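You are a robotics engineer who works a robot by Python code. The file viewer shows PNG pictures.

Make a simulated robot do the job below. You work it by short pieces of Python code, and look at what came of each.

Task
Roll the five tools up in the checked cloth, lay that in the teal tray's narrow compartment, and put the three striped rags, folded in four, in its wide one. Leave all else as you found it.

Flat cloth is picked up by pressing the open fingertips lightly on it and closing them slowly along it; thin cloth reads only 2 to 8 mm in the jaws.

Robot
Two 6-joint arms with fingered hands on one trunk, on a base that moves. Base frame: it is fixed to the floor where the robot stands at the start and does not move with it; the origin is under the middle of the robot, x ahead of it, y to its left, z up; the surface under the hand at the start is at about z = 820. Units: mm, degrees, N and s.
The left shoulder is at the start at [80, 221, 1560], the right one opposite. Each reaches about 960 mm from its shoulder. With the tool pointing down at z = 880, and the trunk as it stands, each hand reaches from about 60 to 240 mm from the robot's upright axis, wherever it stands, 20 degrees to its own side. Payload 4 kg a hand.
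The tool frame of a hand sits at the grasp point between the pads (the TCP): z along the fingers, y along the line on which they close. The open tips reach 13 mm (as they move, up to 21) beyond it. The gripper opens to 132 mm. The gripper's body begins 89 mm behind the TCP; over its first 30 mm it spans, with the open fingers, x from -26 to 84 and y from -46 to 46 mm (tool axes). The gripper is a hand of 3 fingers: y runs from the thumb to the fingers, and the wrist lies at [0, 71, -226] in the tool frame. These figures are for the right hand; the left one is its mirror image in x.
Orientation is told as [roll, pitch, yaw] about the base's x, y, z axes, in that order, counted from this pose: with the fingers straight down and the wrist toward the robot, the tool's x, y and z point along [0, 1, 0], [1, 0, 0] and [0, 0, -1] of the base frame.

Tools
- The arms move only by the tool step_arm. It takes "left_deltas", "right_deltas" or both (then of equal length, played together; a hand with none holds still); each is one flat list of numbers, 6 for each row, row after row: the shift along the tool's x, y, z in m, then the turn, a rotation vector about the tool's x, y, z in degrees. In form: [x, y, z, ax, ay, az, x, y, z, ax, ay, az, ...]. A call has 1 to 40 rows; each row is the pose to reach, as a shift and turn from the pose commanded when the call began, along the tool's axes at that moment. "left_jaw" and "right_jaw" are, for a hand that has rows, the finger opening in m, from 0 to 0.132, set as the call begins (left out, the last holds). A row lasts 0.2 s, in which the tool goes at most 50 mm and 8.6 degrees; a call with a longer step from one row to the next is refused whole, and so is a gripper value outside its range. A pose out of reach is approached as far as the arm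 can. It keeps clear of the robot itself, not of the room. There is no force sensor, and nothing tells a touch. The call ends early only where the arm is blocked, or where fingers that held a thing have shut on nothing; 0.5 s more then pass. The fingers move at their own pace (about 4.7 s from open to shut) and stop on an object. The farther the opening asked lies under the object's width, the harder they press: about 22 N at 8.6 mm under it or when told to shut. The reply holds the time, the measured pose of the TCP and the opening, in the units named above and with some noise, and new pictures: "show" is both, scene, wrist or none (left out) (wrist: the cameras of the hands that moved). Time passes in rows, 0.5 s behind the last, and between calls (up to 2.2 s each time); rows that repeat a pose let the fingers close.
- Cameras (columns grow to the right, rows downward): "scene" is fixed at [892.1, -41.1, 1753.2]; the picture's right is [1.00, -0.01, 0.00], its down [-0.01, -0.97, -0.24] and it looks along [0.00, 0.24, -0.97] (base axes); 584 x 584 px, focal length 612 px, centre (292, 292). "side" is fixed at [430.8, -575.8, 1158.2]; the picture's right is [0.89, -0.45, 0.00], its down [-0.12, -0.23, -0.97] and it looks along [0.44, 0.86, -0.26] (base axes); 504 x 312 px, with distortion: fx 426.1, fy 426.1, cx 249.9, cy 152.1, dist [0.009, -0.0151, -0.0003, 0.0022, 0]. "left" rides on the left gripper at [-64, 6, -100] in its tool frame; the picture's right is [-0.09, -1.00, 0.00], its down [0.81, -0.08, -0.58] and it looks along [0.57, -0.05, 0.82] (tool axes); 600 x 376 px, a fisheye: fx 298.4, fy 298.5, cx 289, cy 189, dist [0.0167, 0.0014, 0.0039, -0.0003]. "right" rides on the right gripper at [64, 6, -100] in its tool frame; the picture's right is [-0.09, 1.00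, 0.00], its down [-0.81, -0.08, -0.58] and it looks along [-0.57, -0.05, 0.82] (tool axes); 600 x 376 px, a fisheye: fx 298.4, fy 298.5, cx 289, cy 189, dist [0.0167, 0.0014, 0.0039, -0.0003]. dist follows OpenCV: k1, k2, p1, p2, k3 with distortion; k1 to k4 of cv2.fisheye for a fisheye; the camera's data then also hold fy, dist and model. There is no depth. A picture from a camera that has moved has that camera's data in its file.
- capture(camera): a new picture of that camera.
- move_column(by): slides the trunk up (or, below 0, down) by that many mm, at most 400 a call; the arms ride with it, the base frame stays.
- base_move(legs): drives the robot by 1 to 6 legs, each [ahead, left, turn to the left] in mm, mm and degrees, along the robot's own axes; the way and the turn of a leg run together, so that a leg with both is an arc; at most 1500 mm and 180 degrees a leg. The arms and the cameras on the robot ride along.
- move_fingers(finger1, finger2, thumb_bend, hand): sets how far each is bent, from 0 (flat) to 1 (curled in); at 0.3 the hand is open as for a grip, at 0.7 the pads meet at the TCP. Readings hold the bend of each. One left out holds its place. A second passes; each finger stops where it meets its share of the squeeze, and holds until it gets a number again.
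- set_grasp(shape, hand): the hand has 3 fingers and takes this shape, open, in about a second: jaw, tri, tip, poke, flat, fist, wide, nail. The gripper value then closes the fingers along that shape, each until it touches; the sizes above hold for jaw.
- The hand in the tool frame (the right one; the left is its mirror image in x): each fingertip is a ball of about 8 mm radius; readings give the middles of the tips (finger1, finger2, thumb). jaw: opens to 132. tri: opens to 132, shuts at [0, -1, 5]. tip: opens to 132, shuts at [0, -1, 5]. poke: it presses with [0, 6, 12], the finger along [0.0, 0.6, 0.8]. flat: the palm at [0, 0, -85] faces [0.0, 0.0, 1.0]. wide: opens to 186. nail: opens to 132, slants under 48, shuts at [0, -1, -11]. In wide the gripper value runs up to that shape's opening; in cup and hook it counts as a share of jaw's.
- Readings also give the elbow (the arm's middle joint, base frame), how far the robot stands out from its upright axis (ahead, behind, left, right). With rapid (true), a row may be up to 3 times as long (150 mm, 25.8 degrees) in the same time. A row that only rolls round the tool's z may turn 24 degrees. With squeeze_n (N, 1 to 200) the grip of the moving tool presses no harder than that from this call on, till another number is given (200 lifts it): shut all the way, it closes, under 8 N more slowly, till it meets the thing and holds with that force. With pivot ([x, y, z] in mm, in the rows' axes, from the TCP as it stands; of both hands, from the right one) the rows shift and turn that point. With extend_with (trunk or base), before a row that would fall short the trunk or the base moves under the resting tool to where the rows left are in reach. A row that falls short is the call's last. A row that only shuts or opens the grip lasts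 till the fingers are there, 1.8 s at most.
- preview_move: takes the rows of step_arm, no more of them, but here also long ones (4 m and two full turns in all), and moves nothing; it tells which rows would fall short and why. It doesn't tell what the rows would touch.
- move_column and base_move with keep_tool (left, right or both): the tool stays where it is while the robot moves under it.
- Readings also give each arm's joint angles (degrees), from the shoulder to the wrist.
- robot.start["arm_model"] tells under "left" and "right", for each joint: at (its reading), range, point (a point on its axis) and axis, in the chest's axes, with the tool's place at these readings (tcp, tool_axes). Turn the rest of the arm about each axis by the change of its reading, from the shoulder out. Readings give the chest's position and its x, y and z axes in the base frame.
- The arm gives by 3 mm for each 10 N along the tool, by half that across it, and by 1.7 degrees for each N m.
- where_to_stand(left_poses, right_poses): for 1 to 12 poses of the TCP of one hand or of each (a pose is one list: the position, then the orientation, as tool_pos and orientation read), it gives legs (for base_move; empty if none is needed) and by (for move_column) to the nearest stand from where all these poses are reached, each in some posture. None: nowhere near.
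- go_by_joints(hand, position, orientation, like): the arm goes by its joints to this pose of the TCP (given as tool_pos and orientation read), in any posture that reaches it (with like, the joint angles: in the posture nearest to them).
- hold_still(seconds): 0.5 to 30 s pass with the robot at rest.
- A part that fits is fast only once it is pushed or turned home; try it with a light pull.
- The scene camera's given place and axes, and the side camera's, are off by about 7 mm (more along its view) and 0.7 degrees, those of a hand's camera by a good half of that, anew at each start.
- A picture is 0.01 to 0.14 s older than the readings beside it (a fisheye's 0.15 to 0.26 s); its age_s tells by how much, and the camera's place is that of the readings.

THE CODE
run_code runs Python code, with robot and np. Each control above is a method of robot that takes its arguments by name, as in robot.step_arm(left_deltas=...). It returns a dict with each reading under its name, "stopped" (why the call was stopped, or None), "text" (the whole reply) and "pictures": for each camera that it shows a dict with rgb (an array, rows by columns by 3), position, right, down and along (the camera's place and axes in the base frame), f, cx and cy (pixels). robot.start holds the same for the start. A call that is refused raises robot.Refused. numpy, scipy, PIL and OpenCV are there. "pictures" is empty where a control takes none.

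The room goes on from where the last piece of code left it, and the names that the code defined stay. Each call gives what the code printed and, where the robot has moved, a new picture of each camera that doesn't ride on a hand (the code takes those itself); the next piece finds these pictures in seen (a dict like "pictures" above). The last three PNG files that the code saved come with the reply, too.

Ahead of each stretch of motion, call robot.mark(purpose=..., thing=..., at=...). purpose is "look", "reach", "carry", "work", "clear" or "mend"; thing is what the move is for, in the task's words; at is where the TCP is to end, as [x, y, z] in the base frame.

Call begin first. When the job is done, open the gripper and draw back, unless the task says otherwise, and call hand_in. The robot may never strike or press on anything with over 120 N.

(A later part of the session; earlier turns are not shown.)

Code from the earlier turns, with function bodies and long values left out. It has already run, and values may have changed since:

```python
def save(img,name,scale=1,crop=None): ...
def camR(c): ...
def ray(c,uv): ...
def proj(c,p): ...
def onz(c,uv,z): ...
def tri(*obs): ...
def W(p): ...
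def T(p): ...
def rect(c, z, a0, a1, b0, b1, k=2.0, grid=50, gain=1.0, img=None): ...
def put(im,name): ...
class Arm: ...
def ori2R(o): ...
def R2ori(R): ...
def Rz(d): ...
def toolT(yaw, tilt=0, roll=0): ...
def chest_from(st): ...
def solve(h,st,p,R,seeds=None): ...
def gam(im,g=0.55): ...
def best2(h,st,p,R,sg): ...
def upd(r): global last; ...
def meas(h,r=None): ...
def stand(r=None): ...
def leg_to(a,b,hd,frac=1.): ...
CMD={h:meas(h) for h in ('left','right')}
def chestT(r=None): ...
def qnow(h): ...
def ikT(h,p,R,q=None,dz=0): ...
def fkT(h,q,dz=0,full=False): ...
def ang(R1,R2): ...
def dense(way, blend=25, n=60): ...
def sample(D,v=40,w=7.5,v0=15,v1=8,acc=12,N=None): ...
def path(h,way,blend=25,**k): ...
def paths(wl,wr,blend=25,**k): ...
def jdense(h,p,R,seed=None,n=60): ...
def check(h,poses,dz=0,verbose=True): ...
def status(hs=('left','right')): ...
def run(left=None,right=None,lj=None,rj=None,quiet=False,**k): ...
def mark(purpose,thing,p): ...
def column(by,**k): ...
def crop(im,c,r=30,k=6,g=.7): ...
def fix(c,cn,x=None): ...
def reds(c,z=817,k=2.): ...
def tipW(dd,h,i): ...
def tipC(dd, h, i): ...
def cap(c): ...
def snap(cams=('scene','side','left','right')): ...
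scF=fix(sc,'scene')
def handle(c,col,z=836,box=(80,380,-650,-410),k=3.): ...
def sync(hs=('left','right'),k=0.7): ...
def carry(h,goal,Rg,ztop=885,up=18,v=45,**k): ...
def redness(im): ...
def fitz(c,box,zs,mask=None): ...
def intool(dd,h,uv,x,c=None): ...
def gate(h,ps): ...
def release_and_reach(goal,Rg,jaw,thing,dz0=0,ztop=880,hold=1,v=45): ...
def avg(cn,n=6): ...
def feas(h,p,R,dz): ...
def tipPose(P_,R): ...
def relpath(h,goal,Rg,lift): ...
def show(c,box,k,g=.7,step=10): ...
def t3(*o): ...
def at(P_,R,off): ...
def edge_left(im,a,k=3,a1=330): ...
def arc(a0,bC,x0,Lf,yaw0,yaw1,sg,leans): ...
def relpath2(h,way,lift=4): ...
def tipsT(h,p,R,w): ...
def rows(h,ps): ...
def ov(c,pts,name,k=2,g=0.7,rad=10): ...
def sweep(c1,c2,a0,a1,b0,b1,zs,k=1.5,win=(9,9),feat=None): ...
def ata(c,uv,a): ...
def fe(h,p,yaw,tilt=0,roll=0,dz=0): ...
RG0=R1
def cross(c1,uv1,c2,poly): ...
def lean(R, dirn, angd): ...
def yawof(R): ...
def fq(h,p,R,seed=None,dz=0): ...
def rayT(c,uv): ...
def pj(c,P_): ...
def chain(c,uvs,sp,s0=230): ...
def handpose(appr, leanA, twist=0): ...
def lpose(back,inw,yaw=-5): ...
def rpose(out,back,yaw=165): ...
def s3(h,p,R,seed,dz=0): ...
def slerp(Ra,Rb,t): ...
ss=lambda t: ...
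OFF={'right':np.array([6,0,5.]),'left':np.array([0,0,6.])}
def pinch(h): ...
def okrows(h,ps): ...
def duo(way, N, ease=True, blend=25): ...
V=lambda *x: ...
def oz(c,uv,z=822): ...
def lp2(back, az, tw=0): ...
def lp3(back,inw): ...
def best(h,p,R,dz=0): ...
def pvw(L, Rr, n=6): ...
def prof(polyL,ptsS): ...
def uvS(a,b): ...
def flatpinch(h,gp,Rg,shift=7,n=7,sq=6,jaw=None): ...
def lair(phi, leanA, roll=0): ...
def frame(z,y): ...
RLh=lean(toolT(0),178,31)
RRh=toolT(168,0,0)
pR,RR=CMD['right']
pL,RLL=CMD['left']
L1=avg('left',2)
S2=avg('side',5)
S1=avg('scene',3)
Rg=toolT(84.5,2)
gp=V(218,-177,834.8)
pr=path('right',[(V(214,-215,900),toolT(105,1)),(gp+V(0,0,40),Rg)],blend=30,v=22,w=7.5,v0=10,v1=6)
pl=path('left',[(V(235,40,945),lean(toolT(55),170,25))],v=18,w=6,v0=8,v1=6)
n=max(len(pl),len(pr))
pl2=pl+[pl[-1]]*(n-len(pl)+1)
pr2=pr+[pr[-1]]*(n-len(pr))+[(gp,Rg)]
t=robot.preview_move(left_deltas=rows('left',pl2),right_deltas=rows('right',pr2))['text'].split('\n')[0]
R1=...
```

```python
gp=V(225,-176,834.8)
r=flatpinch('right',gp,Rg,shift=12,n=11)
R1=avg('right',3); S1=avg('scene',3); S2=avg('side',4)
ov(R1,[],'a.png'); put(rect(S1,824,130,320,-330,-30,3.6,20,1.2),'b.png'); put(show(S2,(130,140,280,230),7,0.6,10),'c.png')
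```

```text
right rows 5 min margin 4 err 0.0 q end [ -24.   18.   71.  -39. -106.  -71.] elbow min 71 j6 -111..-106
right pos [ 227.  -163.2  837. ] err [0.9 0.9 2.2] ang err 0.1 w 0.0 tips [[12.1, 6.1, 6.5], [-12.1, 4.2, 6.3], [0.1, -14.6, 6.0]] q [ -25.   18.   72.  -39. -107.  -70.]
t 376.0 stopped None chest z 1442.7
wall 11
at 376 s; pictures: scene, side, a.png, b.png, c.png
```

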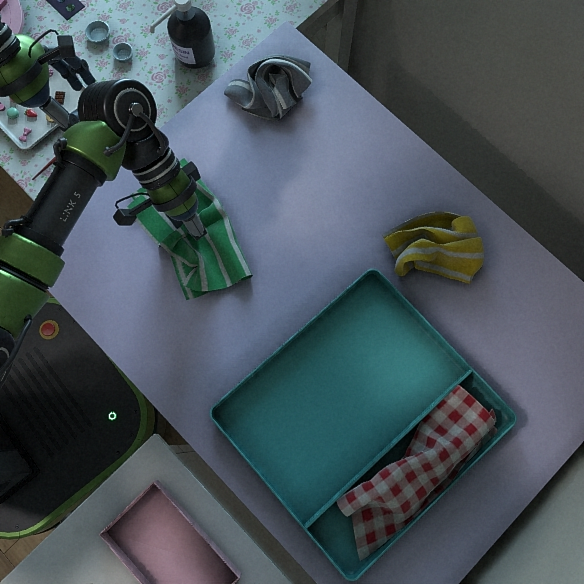

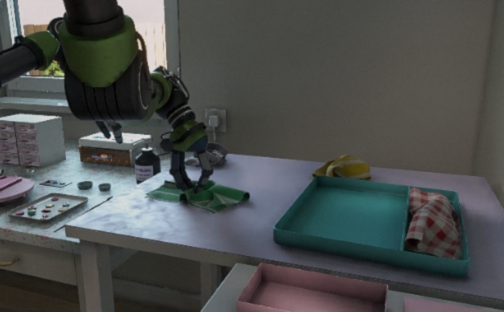

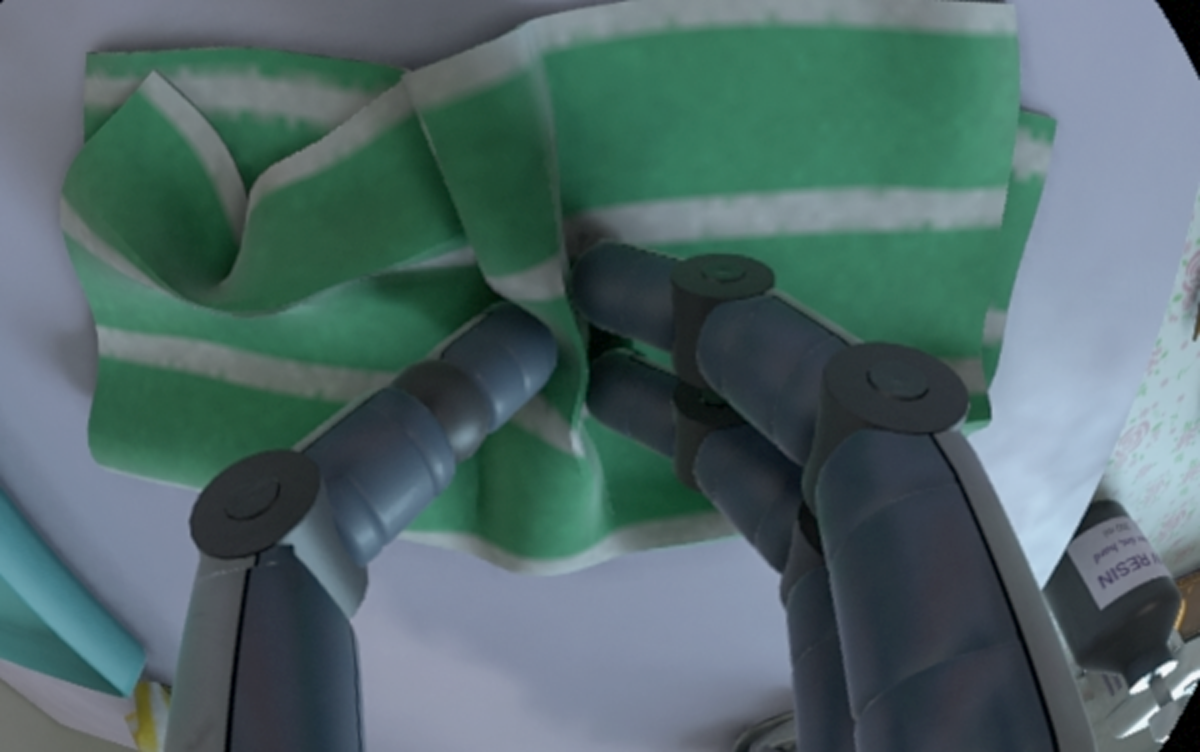

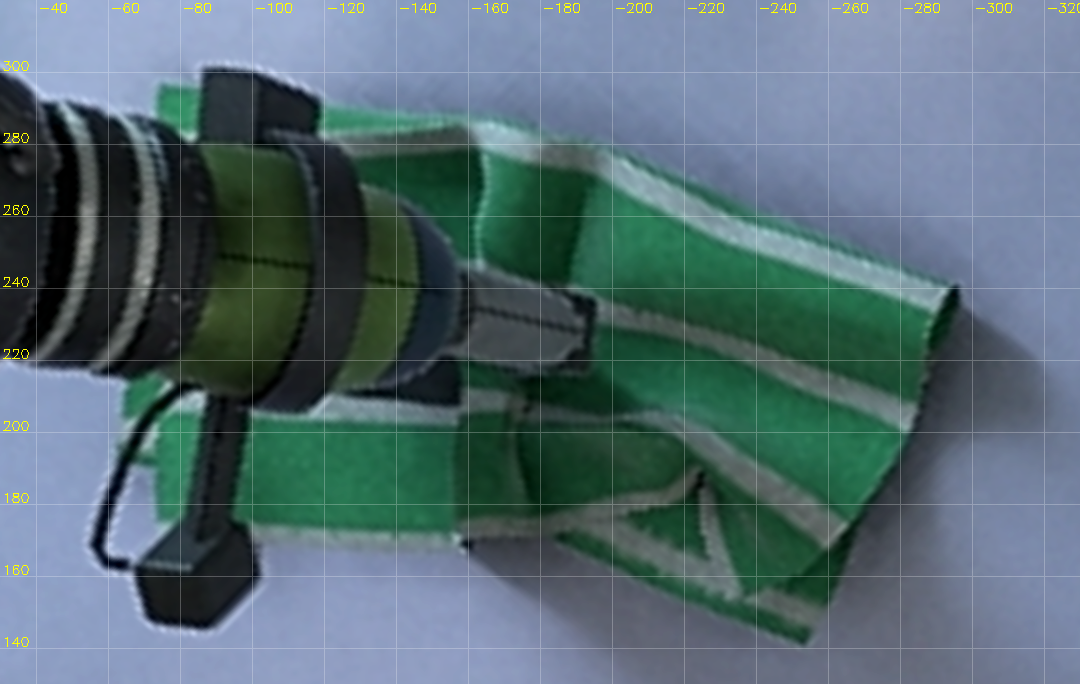

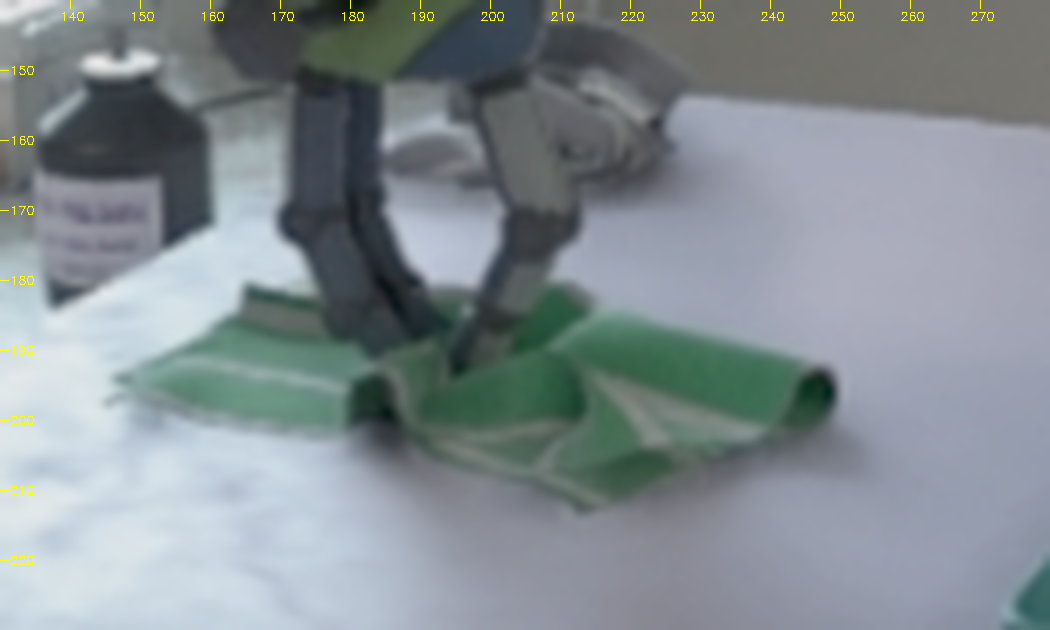

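```python
p0,R0=CMD['right']
Rt=toolT(86,-7,3)
pr=[(p0+V(0,0,1.5),R0),(p0+V(0,0,3),R0)]
pr+=sample(dense([pr[-1],(p0+V(0,-2,35),toolT(85,-2,1)),(p0+V(-2,-8,80),Rt)],15),v=16,v0=4,v1=6,acc=4); gate('right',pr)
mark('work','green striped rag',pr[-1][0])
r=run(right=pr,rj=0,squeeze_n=9)
R1=avg('right',3); S1=avg('scene',3); S2=avg('side',4); L1=avg('left',2)
ov(R1,[],'a.png'); ov(L1,[],'b.png'); put(show(S2,(130,120,280,230),7,0.6,10),'c.png')
```

```text
right rows 10 min margin 3 err 0.0 q end [ -21.   14.   92.  -34. -112.  -80.] elbow min 70 j6 -112..-106
right pos [ 224.2 -171.8  914.2] err [ 0.1  0.3 -0.6] ang err 0.4 w 0.0 tips [[12.0, 3.2, 5.1], [-11.9, 4.4, 5.0], [-0.2, -11.1, 4.8]] q [ -21.   14.   92.  -35. -112.  -80.]
t 378.8 stopped None chest z 1442.7
wall 10
at 379 s; pictures: scene, side, a.png, b.png, c.png
```

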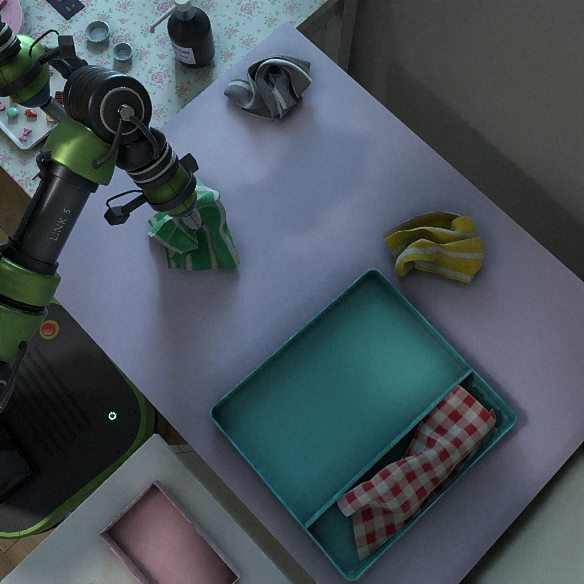

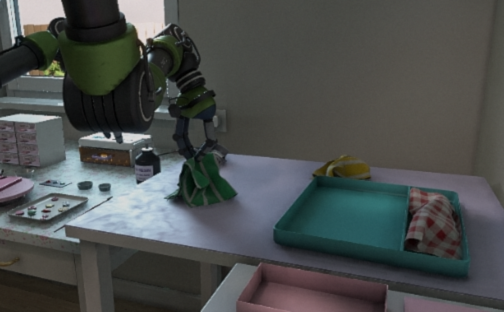

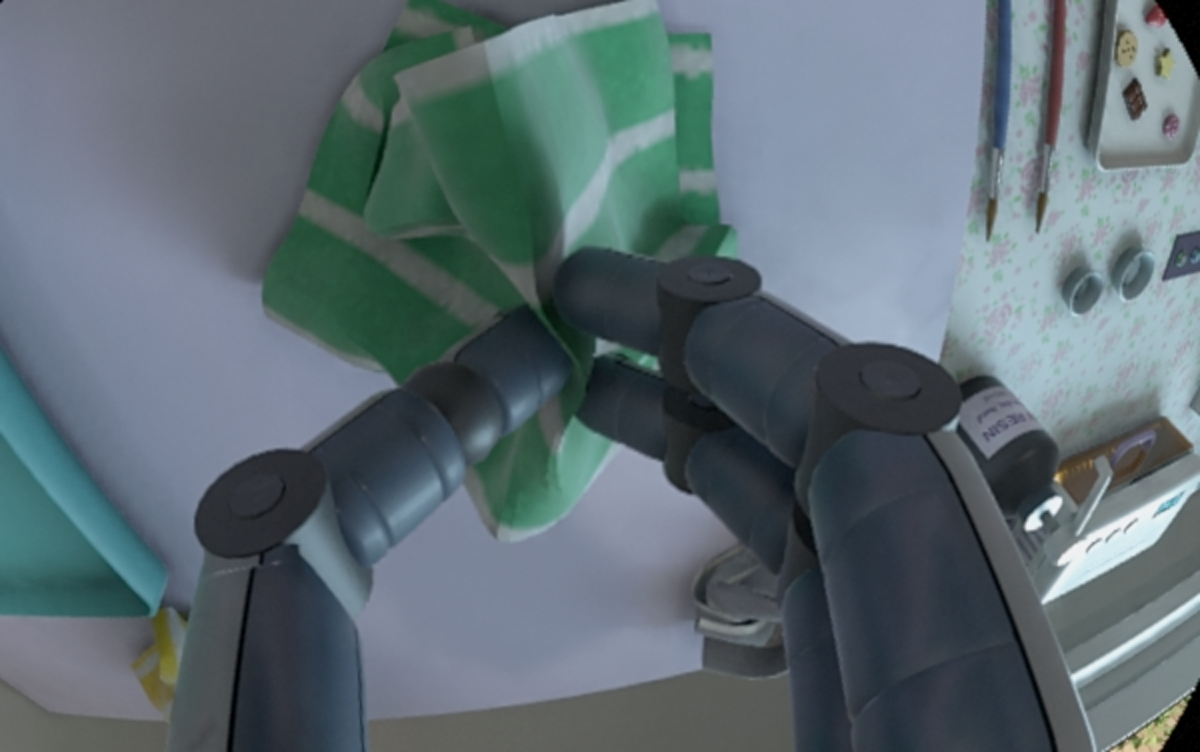

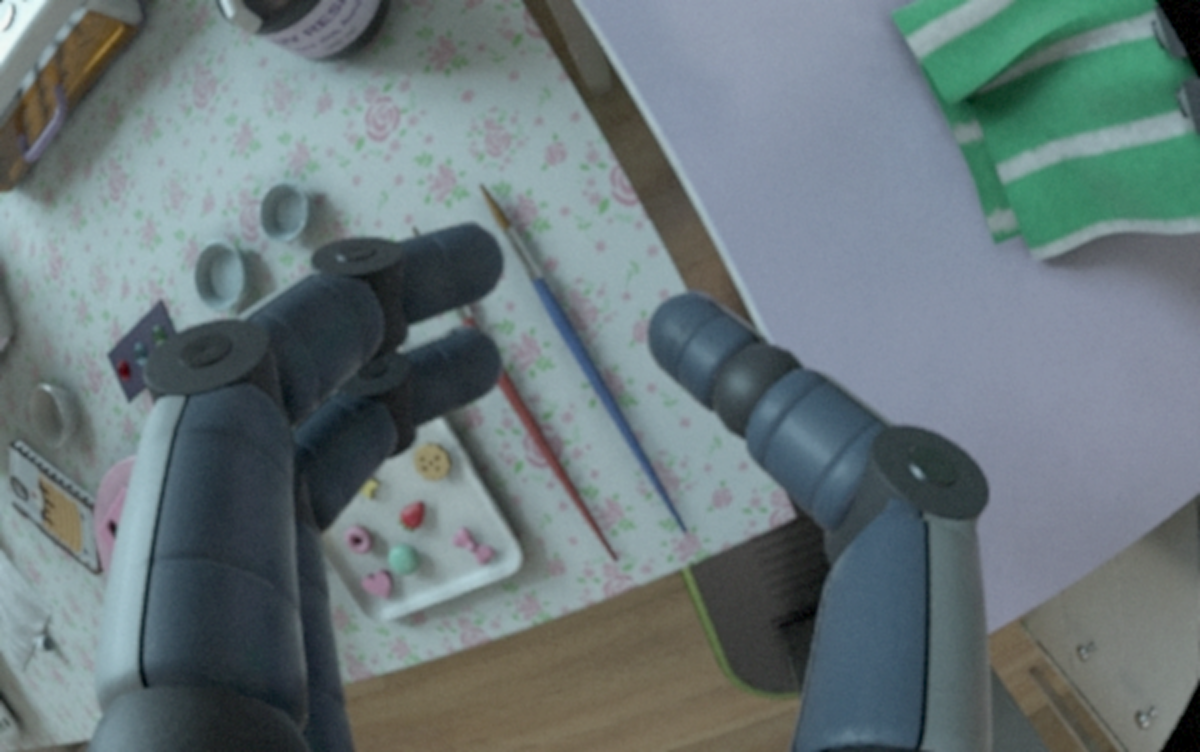

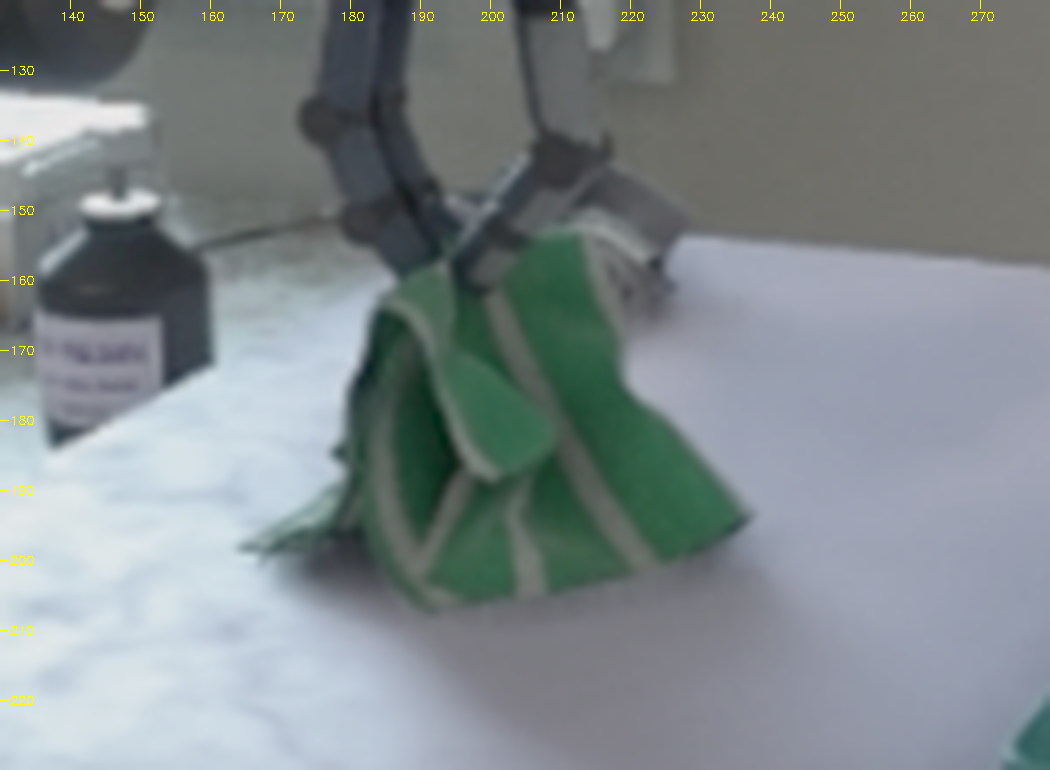

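```python
for p in ((215,-230,970),(212,-355,968),(210,-440,930),(205,-580,860)):
    print(p,[s3('right',p,toolT(y,t_,ro),None) for y,t_,ro in ((87,0,4),(87,-10,4),(87,-18,4),(92,-10,4))])
Rc=toolT(88,-13,4)
pr=path('right',[(V(221,-182,972),toolT(88,-17,4)),(V(212,-350,972),Rc)],blend=40,v=24,w=5,v0=6,v1=3,acc=4); gate('right',pr)
mark('carry','green striped rag',V(205,-580,860))
r=run(right=pr)
R1=avg('right',3); S1=avg('scene',3); S2=avg('side',4)
ov(R1,[],'a.png'); put(show(S1,(200,230,370,380),6.5,0.7,10),'b.png'); put(show(S2,(215,120,335,240),8,0.6,10),'c.png')
```

```text
(215, -230, 970) ['101/-45/-115/-92!', '104/-34/-115/-92', '105/-25/-114/-92', '105/-33/-113/-97']
(212, -355, 968) ['104/-42/-106/-104', '104/-31/-107/-106', '104/-22/-108/-106', '105/-30/-105/-110']
(210, -440, 930) ['97/-38/-94/-108', '96/-28/-96/-111', '95/-20/-98/-113', '97/-27/-94/-115']
(205, -580, 860) ['76/-35/-73/-112', '73/-24/-76/-117', '68/-17/-78/-121', '73/-23/-74/-122']
right rows 14 min margin 0 err 1.5 q end [   5.   12.  105.  -28. -108. -107.] elbow min 93 j6 -115..-108
Traceback (most recent call last):
  File "code202", line 5, in <module>
    pr=path('right',[(V(221,-182,972),toolT(88,-17,4)),(V(212,-350,972),Rc)],blend=40,v=24,w=5,v0=6,v1=3,acc=4); gate('right',pr)
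                                                                                                                 ~~~~^^^^^^^^^^^^
  File "code29", line 3, in gate
    m,e=check(h,ps); assert e<1 and m>0.3,('path not in reach',m,e)
                            ^^^^^^^^^^^^^
AssertionError: ('path not in reach', np.float64(0.0), np.float64(1.5113570100542542))
at 379 s; pictures: none, as the robot has not moved
```

```python
Rc=toolT(88,-10,6)
pr=path('right',[(V(221,-186,962),toolT(90,-13,9)),(V(212,-350,970),Rc)],blend=45,v=24,w=5,v0=6,v1=3,acc=4); gate('right',pr)
mark('carry','green striped rag',V(205,-580,860))
r=run(right=pr)
R1=avg('right',3); S1=avg('scene',3); S2=avg('side',4)
ov(R1,[],'a.png'); put(show(S1,(200,230,370,380),6.5,0.7,10),'b.png'); put(show(S2,(215,120,335,240),8,0.6,10),'c.png')
```

```text
right rows 14 min margin 3 err 0.0 q end [   3.   11.  106.  -31. -106. -105.] elbow min 93 j6 -112..-106
right pos [ 211.9 -349.8  969.7] err [-0.1  0.2 -0.3] ang err 0.2 w 0.0 tips [[12.0, 3.2, 5.1], [-11.9, 4.4, 5.0], [-0.2, -11.1, 4.8]] q [   3.   10.  107.  -31. -106. -105.]
t 382.2 stopped None chest z 1442.7
wall 12
at 383 s; pictures: scene, side, a.png, b.png, c.png
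```

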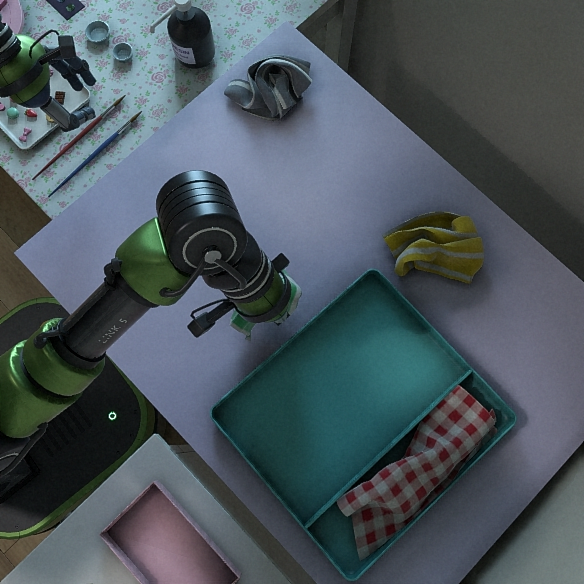

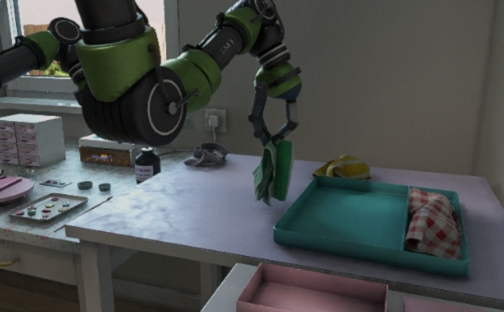

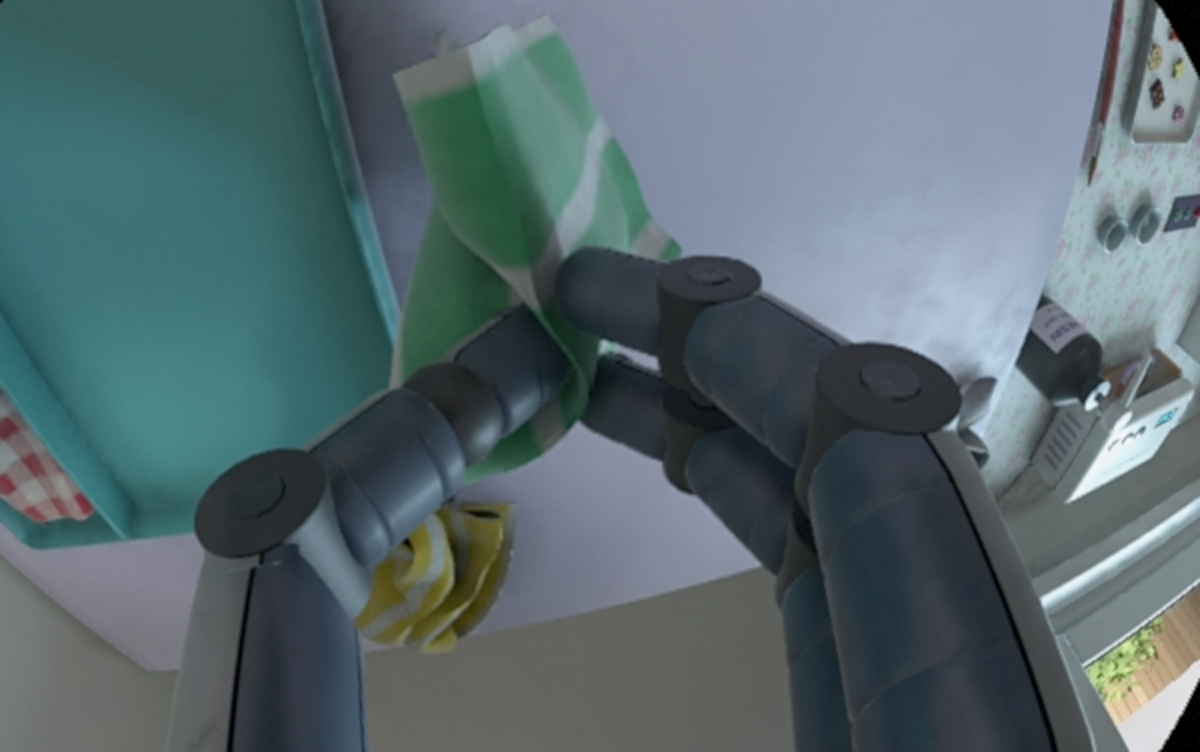

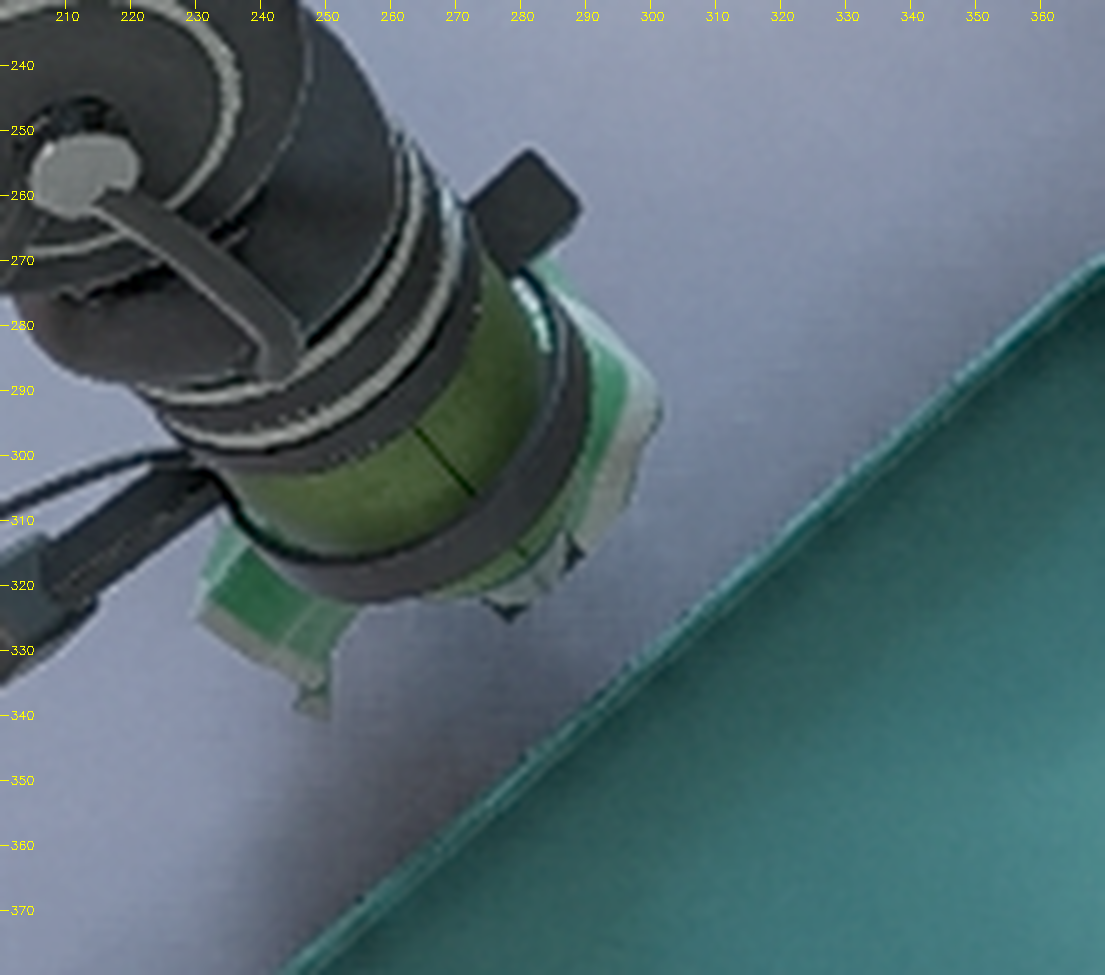

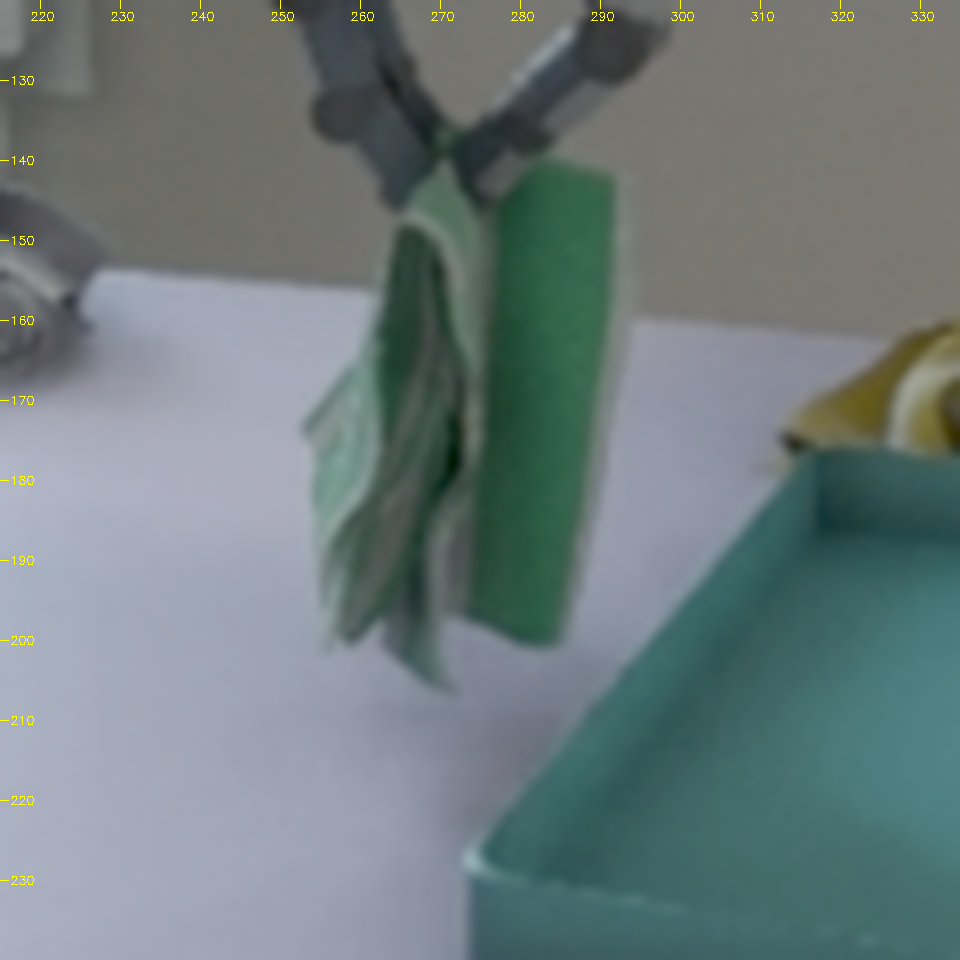

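```python
print('near R',t3((S2,(272,207)),(S1,(250,341))),t3((S2,(272,207)),(R1,(222,16))))
print('near L',t3((S2,(255.5,201.5)),(S1,(231,324))),t3((S2,(255.5,201.5)),(R1,(274,8))))
print('far top',t3((S2,(293,143)),(S1,(301,293))))
print('far bottom',[ata(S2,(284,201),a).round(0) for a in (220,240,260)])
print('left far',t3((S2,(253,174)),(R1,(340,125))))
print(pinch('right'))
```

```text
near R (array([ 165.9, -370.7,  842.9]), [0.0, 0.0]) (array([ 169.1, -367.8,  841.2]), [1.9, 1.9])
near L (array([ 163.1, -335.6,  851.3]), [1.5, 1.5]) (array([ 169.3, -333.3,  848.6]), [1.6, 1.6])
far top (array([ 250.7, -389.6,  955.7]), [0.1, 0.1])
far bottom [array([ 220., -381.,  837.]), array([ 240., -376.,  829.]), array([ 260., -371.,  822.])]
left far (array([ 249.1, -301.9,  879.6]), [0.4, 0.4])
[ 216.5 -349.4  965.5]
at 383 s; pictures: none, as the robot has not moved
```

```python
OFF['right']=V(0,-3.5,5)
Ra=toolT(100,-10,6); Rb=toolT(96,-14,3); Re=toolT(88,-22,0)
way=[at(V(220,-385,954),Ra,OFF['right']),at(V(215,-440,942),Ra,OFF['right']),at(V(209,-482,900),Rb,OFF['right']),at(V(205,-522,868),Rb,OFF['right']),at(V(203,-582,852),Re,OFF['right'])]
pr=path('right',way,blend=25,v=17,w=4,v0=6,v1=4,acc=4); gate('right',pr)
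r=run(right=pr)
R1=avg('right',3); S1=avg('scene',3); S2=avg('side',4)
ov(R1,[],'a.png'); put(rect(S1,828,100,320,-660,-400,4,20,1.2),'b.png'); put(show(S2,(290,160,440,260),7,0.6,10),'c.png')
```

```text
right rows 19 min margin 10 err 0.0 q end [  33.   28.   62.  -15.  -80. -125.] elbow min 62 j6 -105..-80
right pos [ 202.6 -580.9  858.4] err [-0.4 -0.3  0.5] ang err 0.2 w 0.0 tips [[12.0, 3.2, 5.1], [-11.9, 4.4, 5.0], [-0.4, -9.7, 4.1]] q [  33.   28.   63.  -15.  -80. -125.]
t 387.9 stopped None chest z 1442.7
wall 17
at 388 s; pictures: scene, side, a.png, b.png, c.png
```

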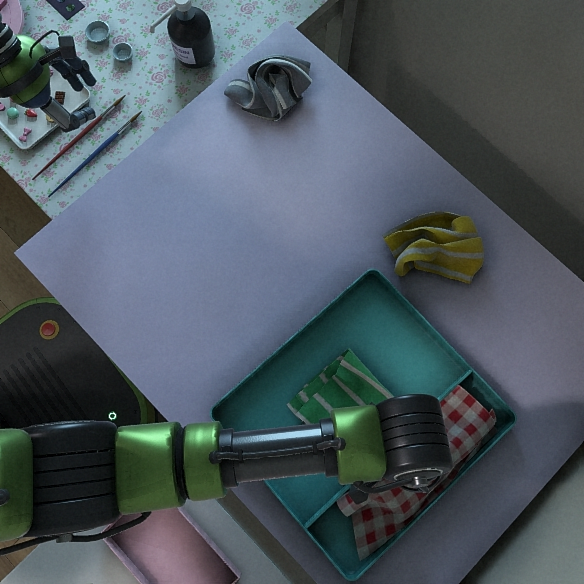

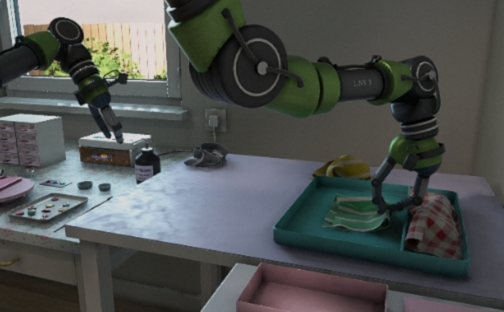

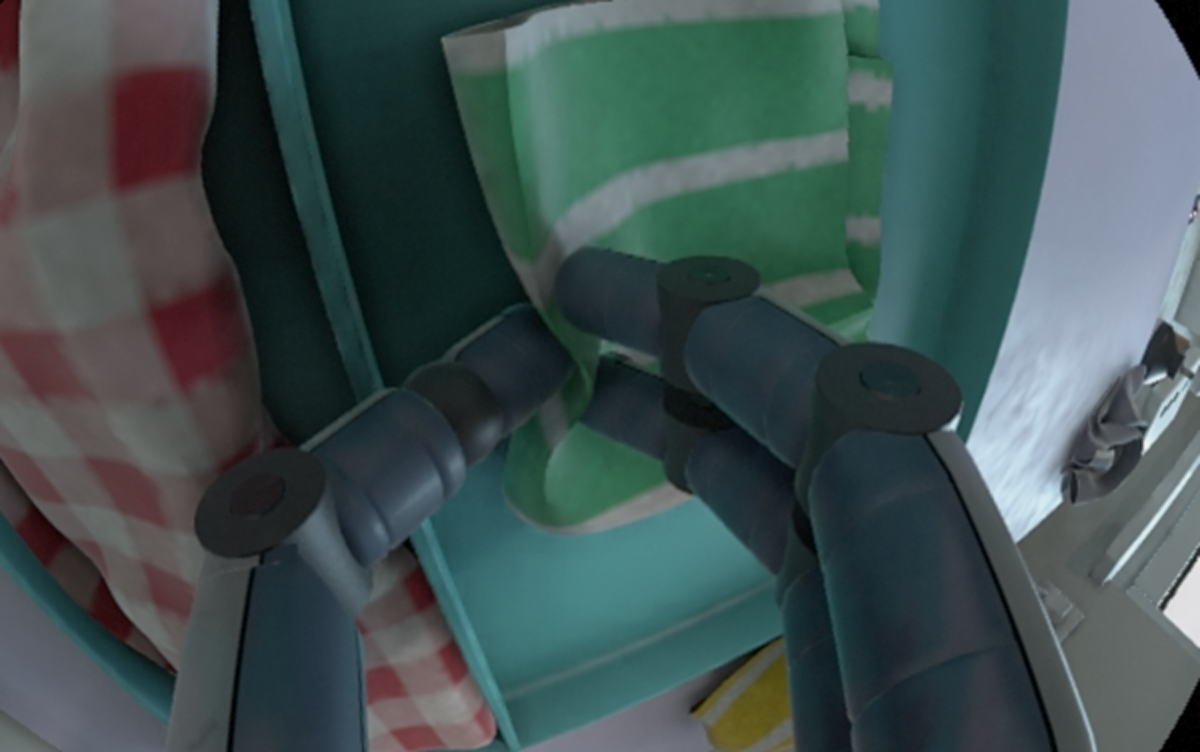

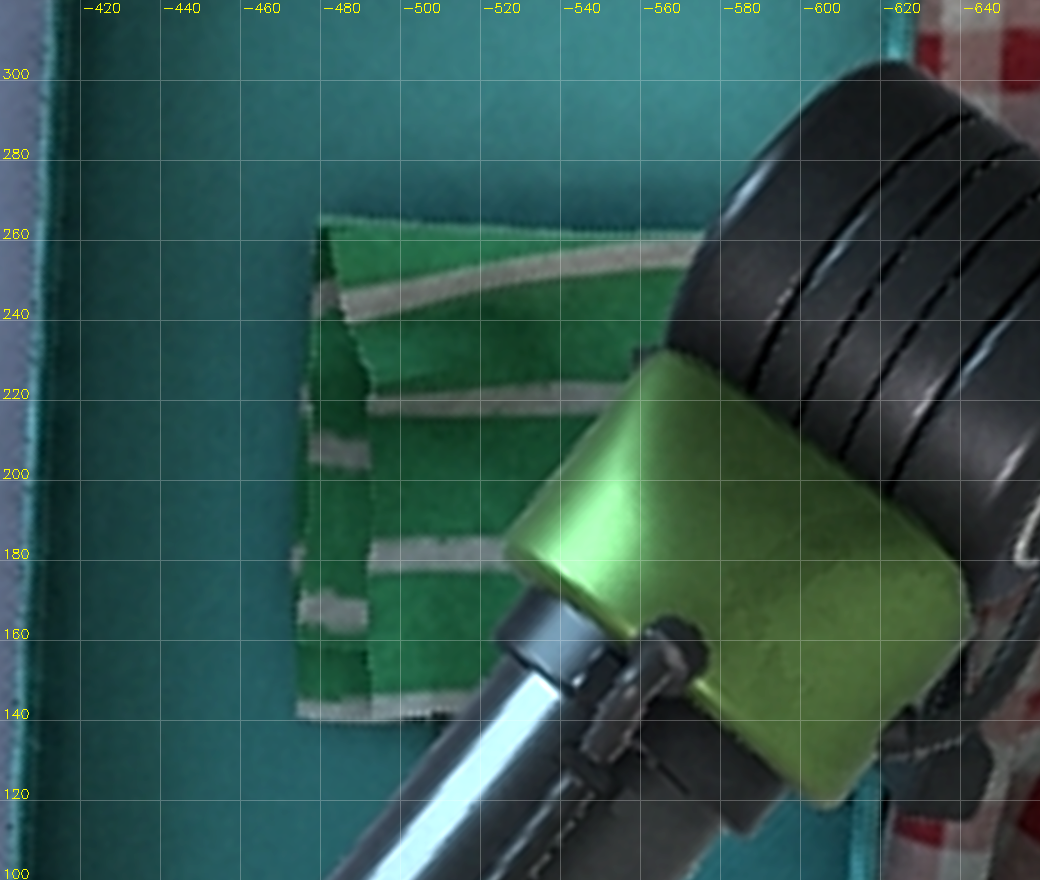

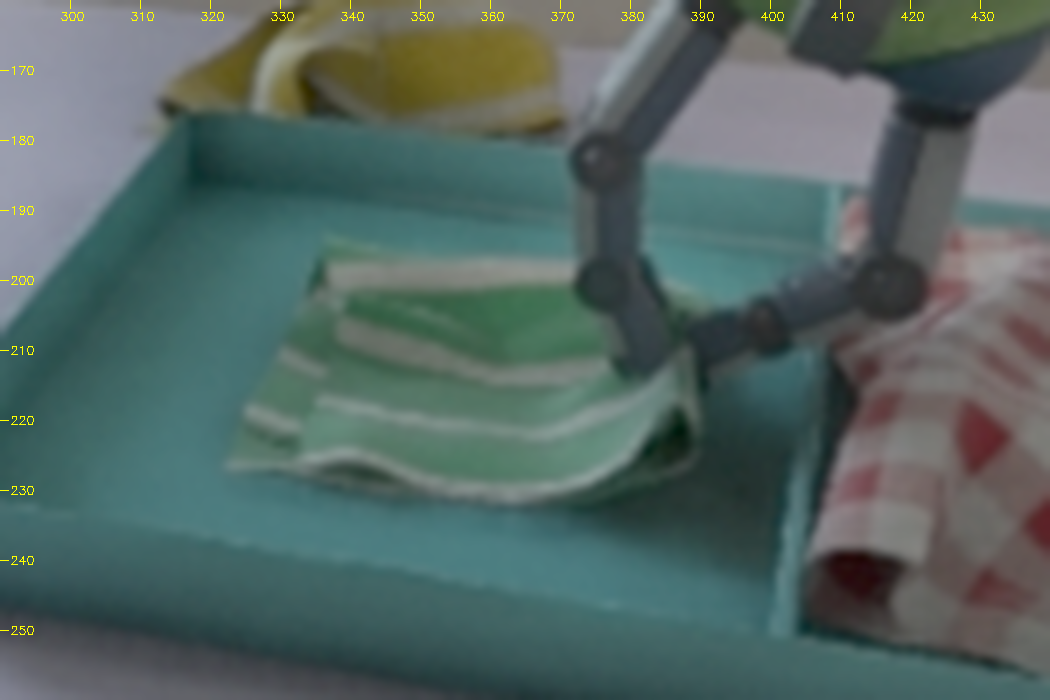

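```python
p0,R0=CMD['right']
pr=[(p0+V(0,0.8*i,0.6*i),R0) for i in range(1,6)]
pr+=sample(dense([pr[-1],(p0+V(0,-8,34),R0),(V(250,-545,945),toolT(92,-10,8)),(V(330,-450,945),toolT(98,-4,18))],25),v=28,w=6,v0=5,v1=8,acc=6); gate('right',pr)
mark('clear','green striped rag',pr[-1][0])
r=run(right=pr,rj=26)
R1=avg('right',3); S1=avg('scene',3); S2=avg('side',4)
ov(R1,[],'a.png'); put(rect(scF,835,370,580,-570,-360,5,20,1.3),'b.png'); put(show(S2,(290,140,440,260),7,0.6,10),'c.png')
```

```text
right rows 17 min margin 29 err 0.0 q end [  12.   21.   85.  -27.  -77. -108.] elbow min 62 j6 -86..-77
right pos [ 330.  -449.7  945.7] err [0.  0.3 0.7] ang err 0.3 w 26.5 tips [[11.9, 20.7, 4.2], [-11.8, 20.8, 5.0], [0.1, -21.9, 4.1]] q [  12.   21.   86.  -27.  -77. -108.]
t 391.8 stopped None chest z 1442.7
wall 7
at 392 s; pictures: scene, side, a.png, b.png, c.png
```

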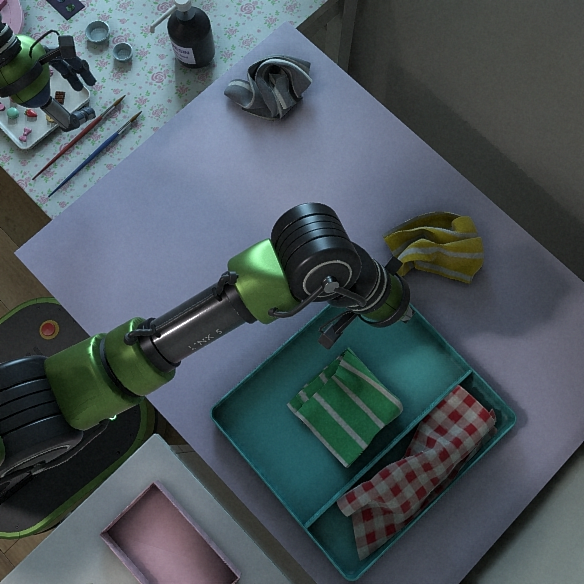

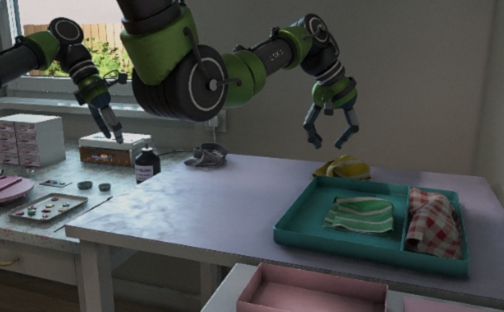

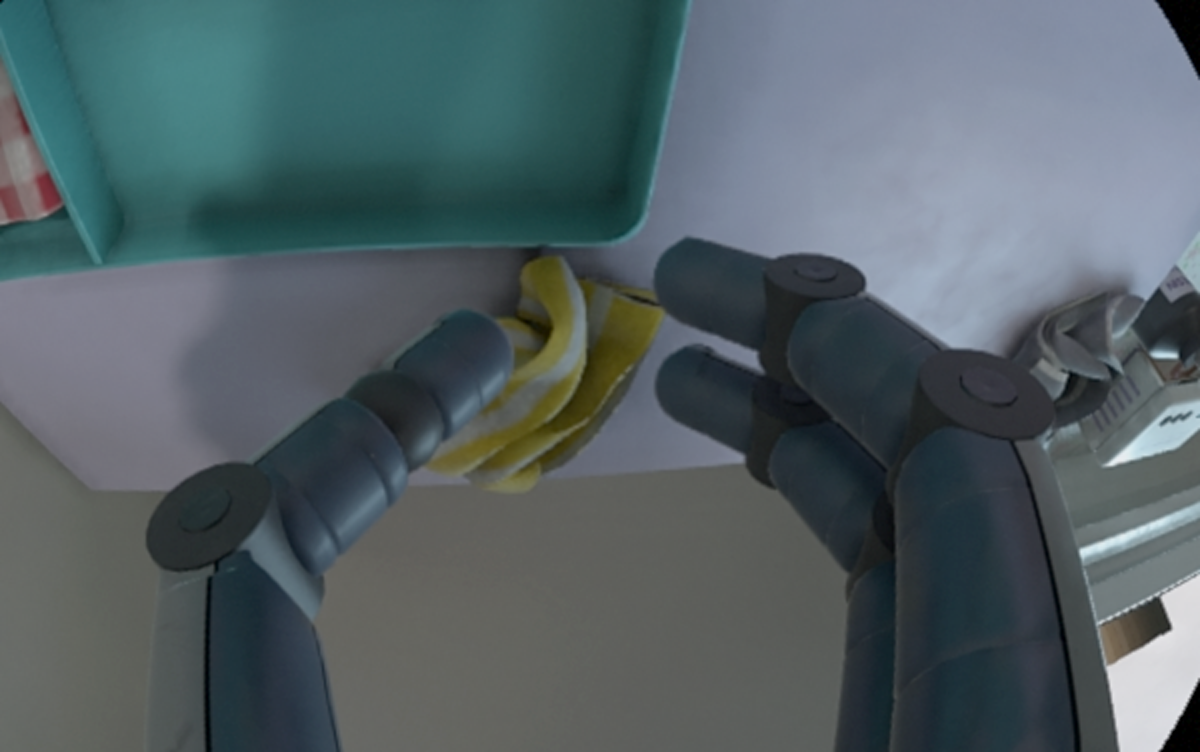

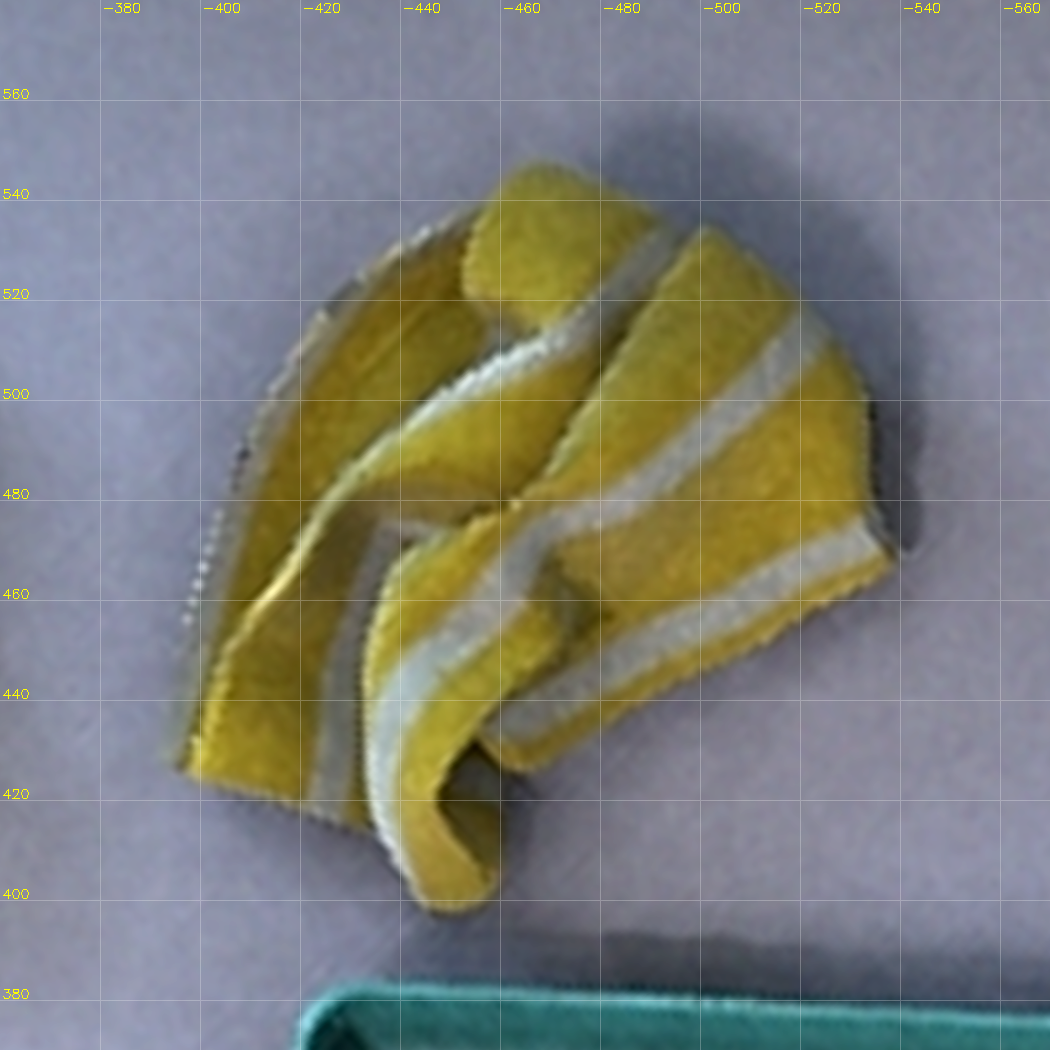

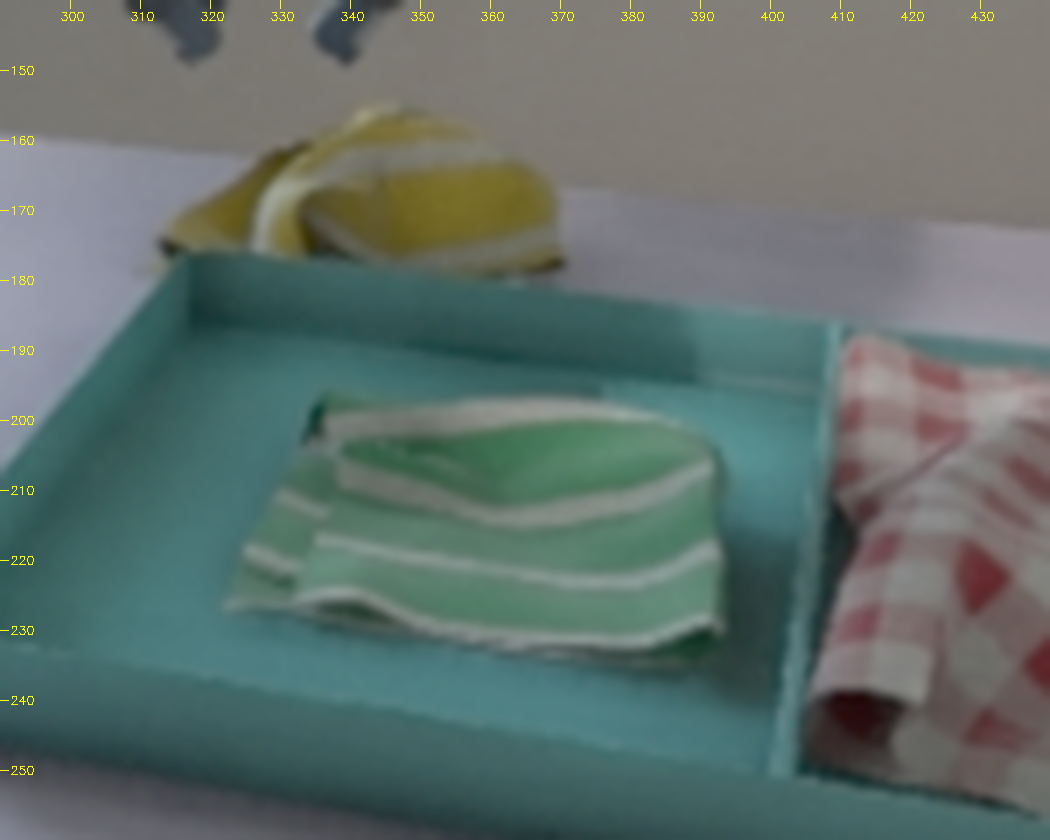

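```python
S1=avg('scene',8); S2=avg('side',12); R1=avg('right',5)
put(show(S1,(378,200,495,292),9,0.75,10),'a.png'); put(show(R1,(205,115,345,255),7.5,0.7,10),'b.png')
c=RG0; uv=pj(c,V(470,-460,840)); print(uv)
x0,y0=int(max(0,uv[0]-90)),int(max(0,uv[1]-90))
put(show(c,(x0,y0,min(600,x0+180),min(376,y0+180)),5.5,0.7,10),'c.png')
print(T(c['position']))
```

```text
[ 22.1 116.8]
[ 389.9 -302.3  946.4]
at 392 s; pictures: a.png, b.png, c.png
```

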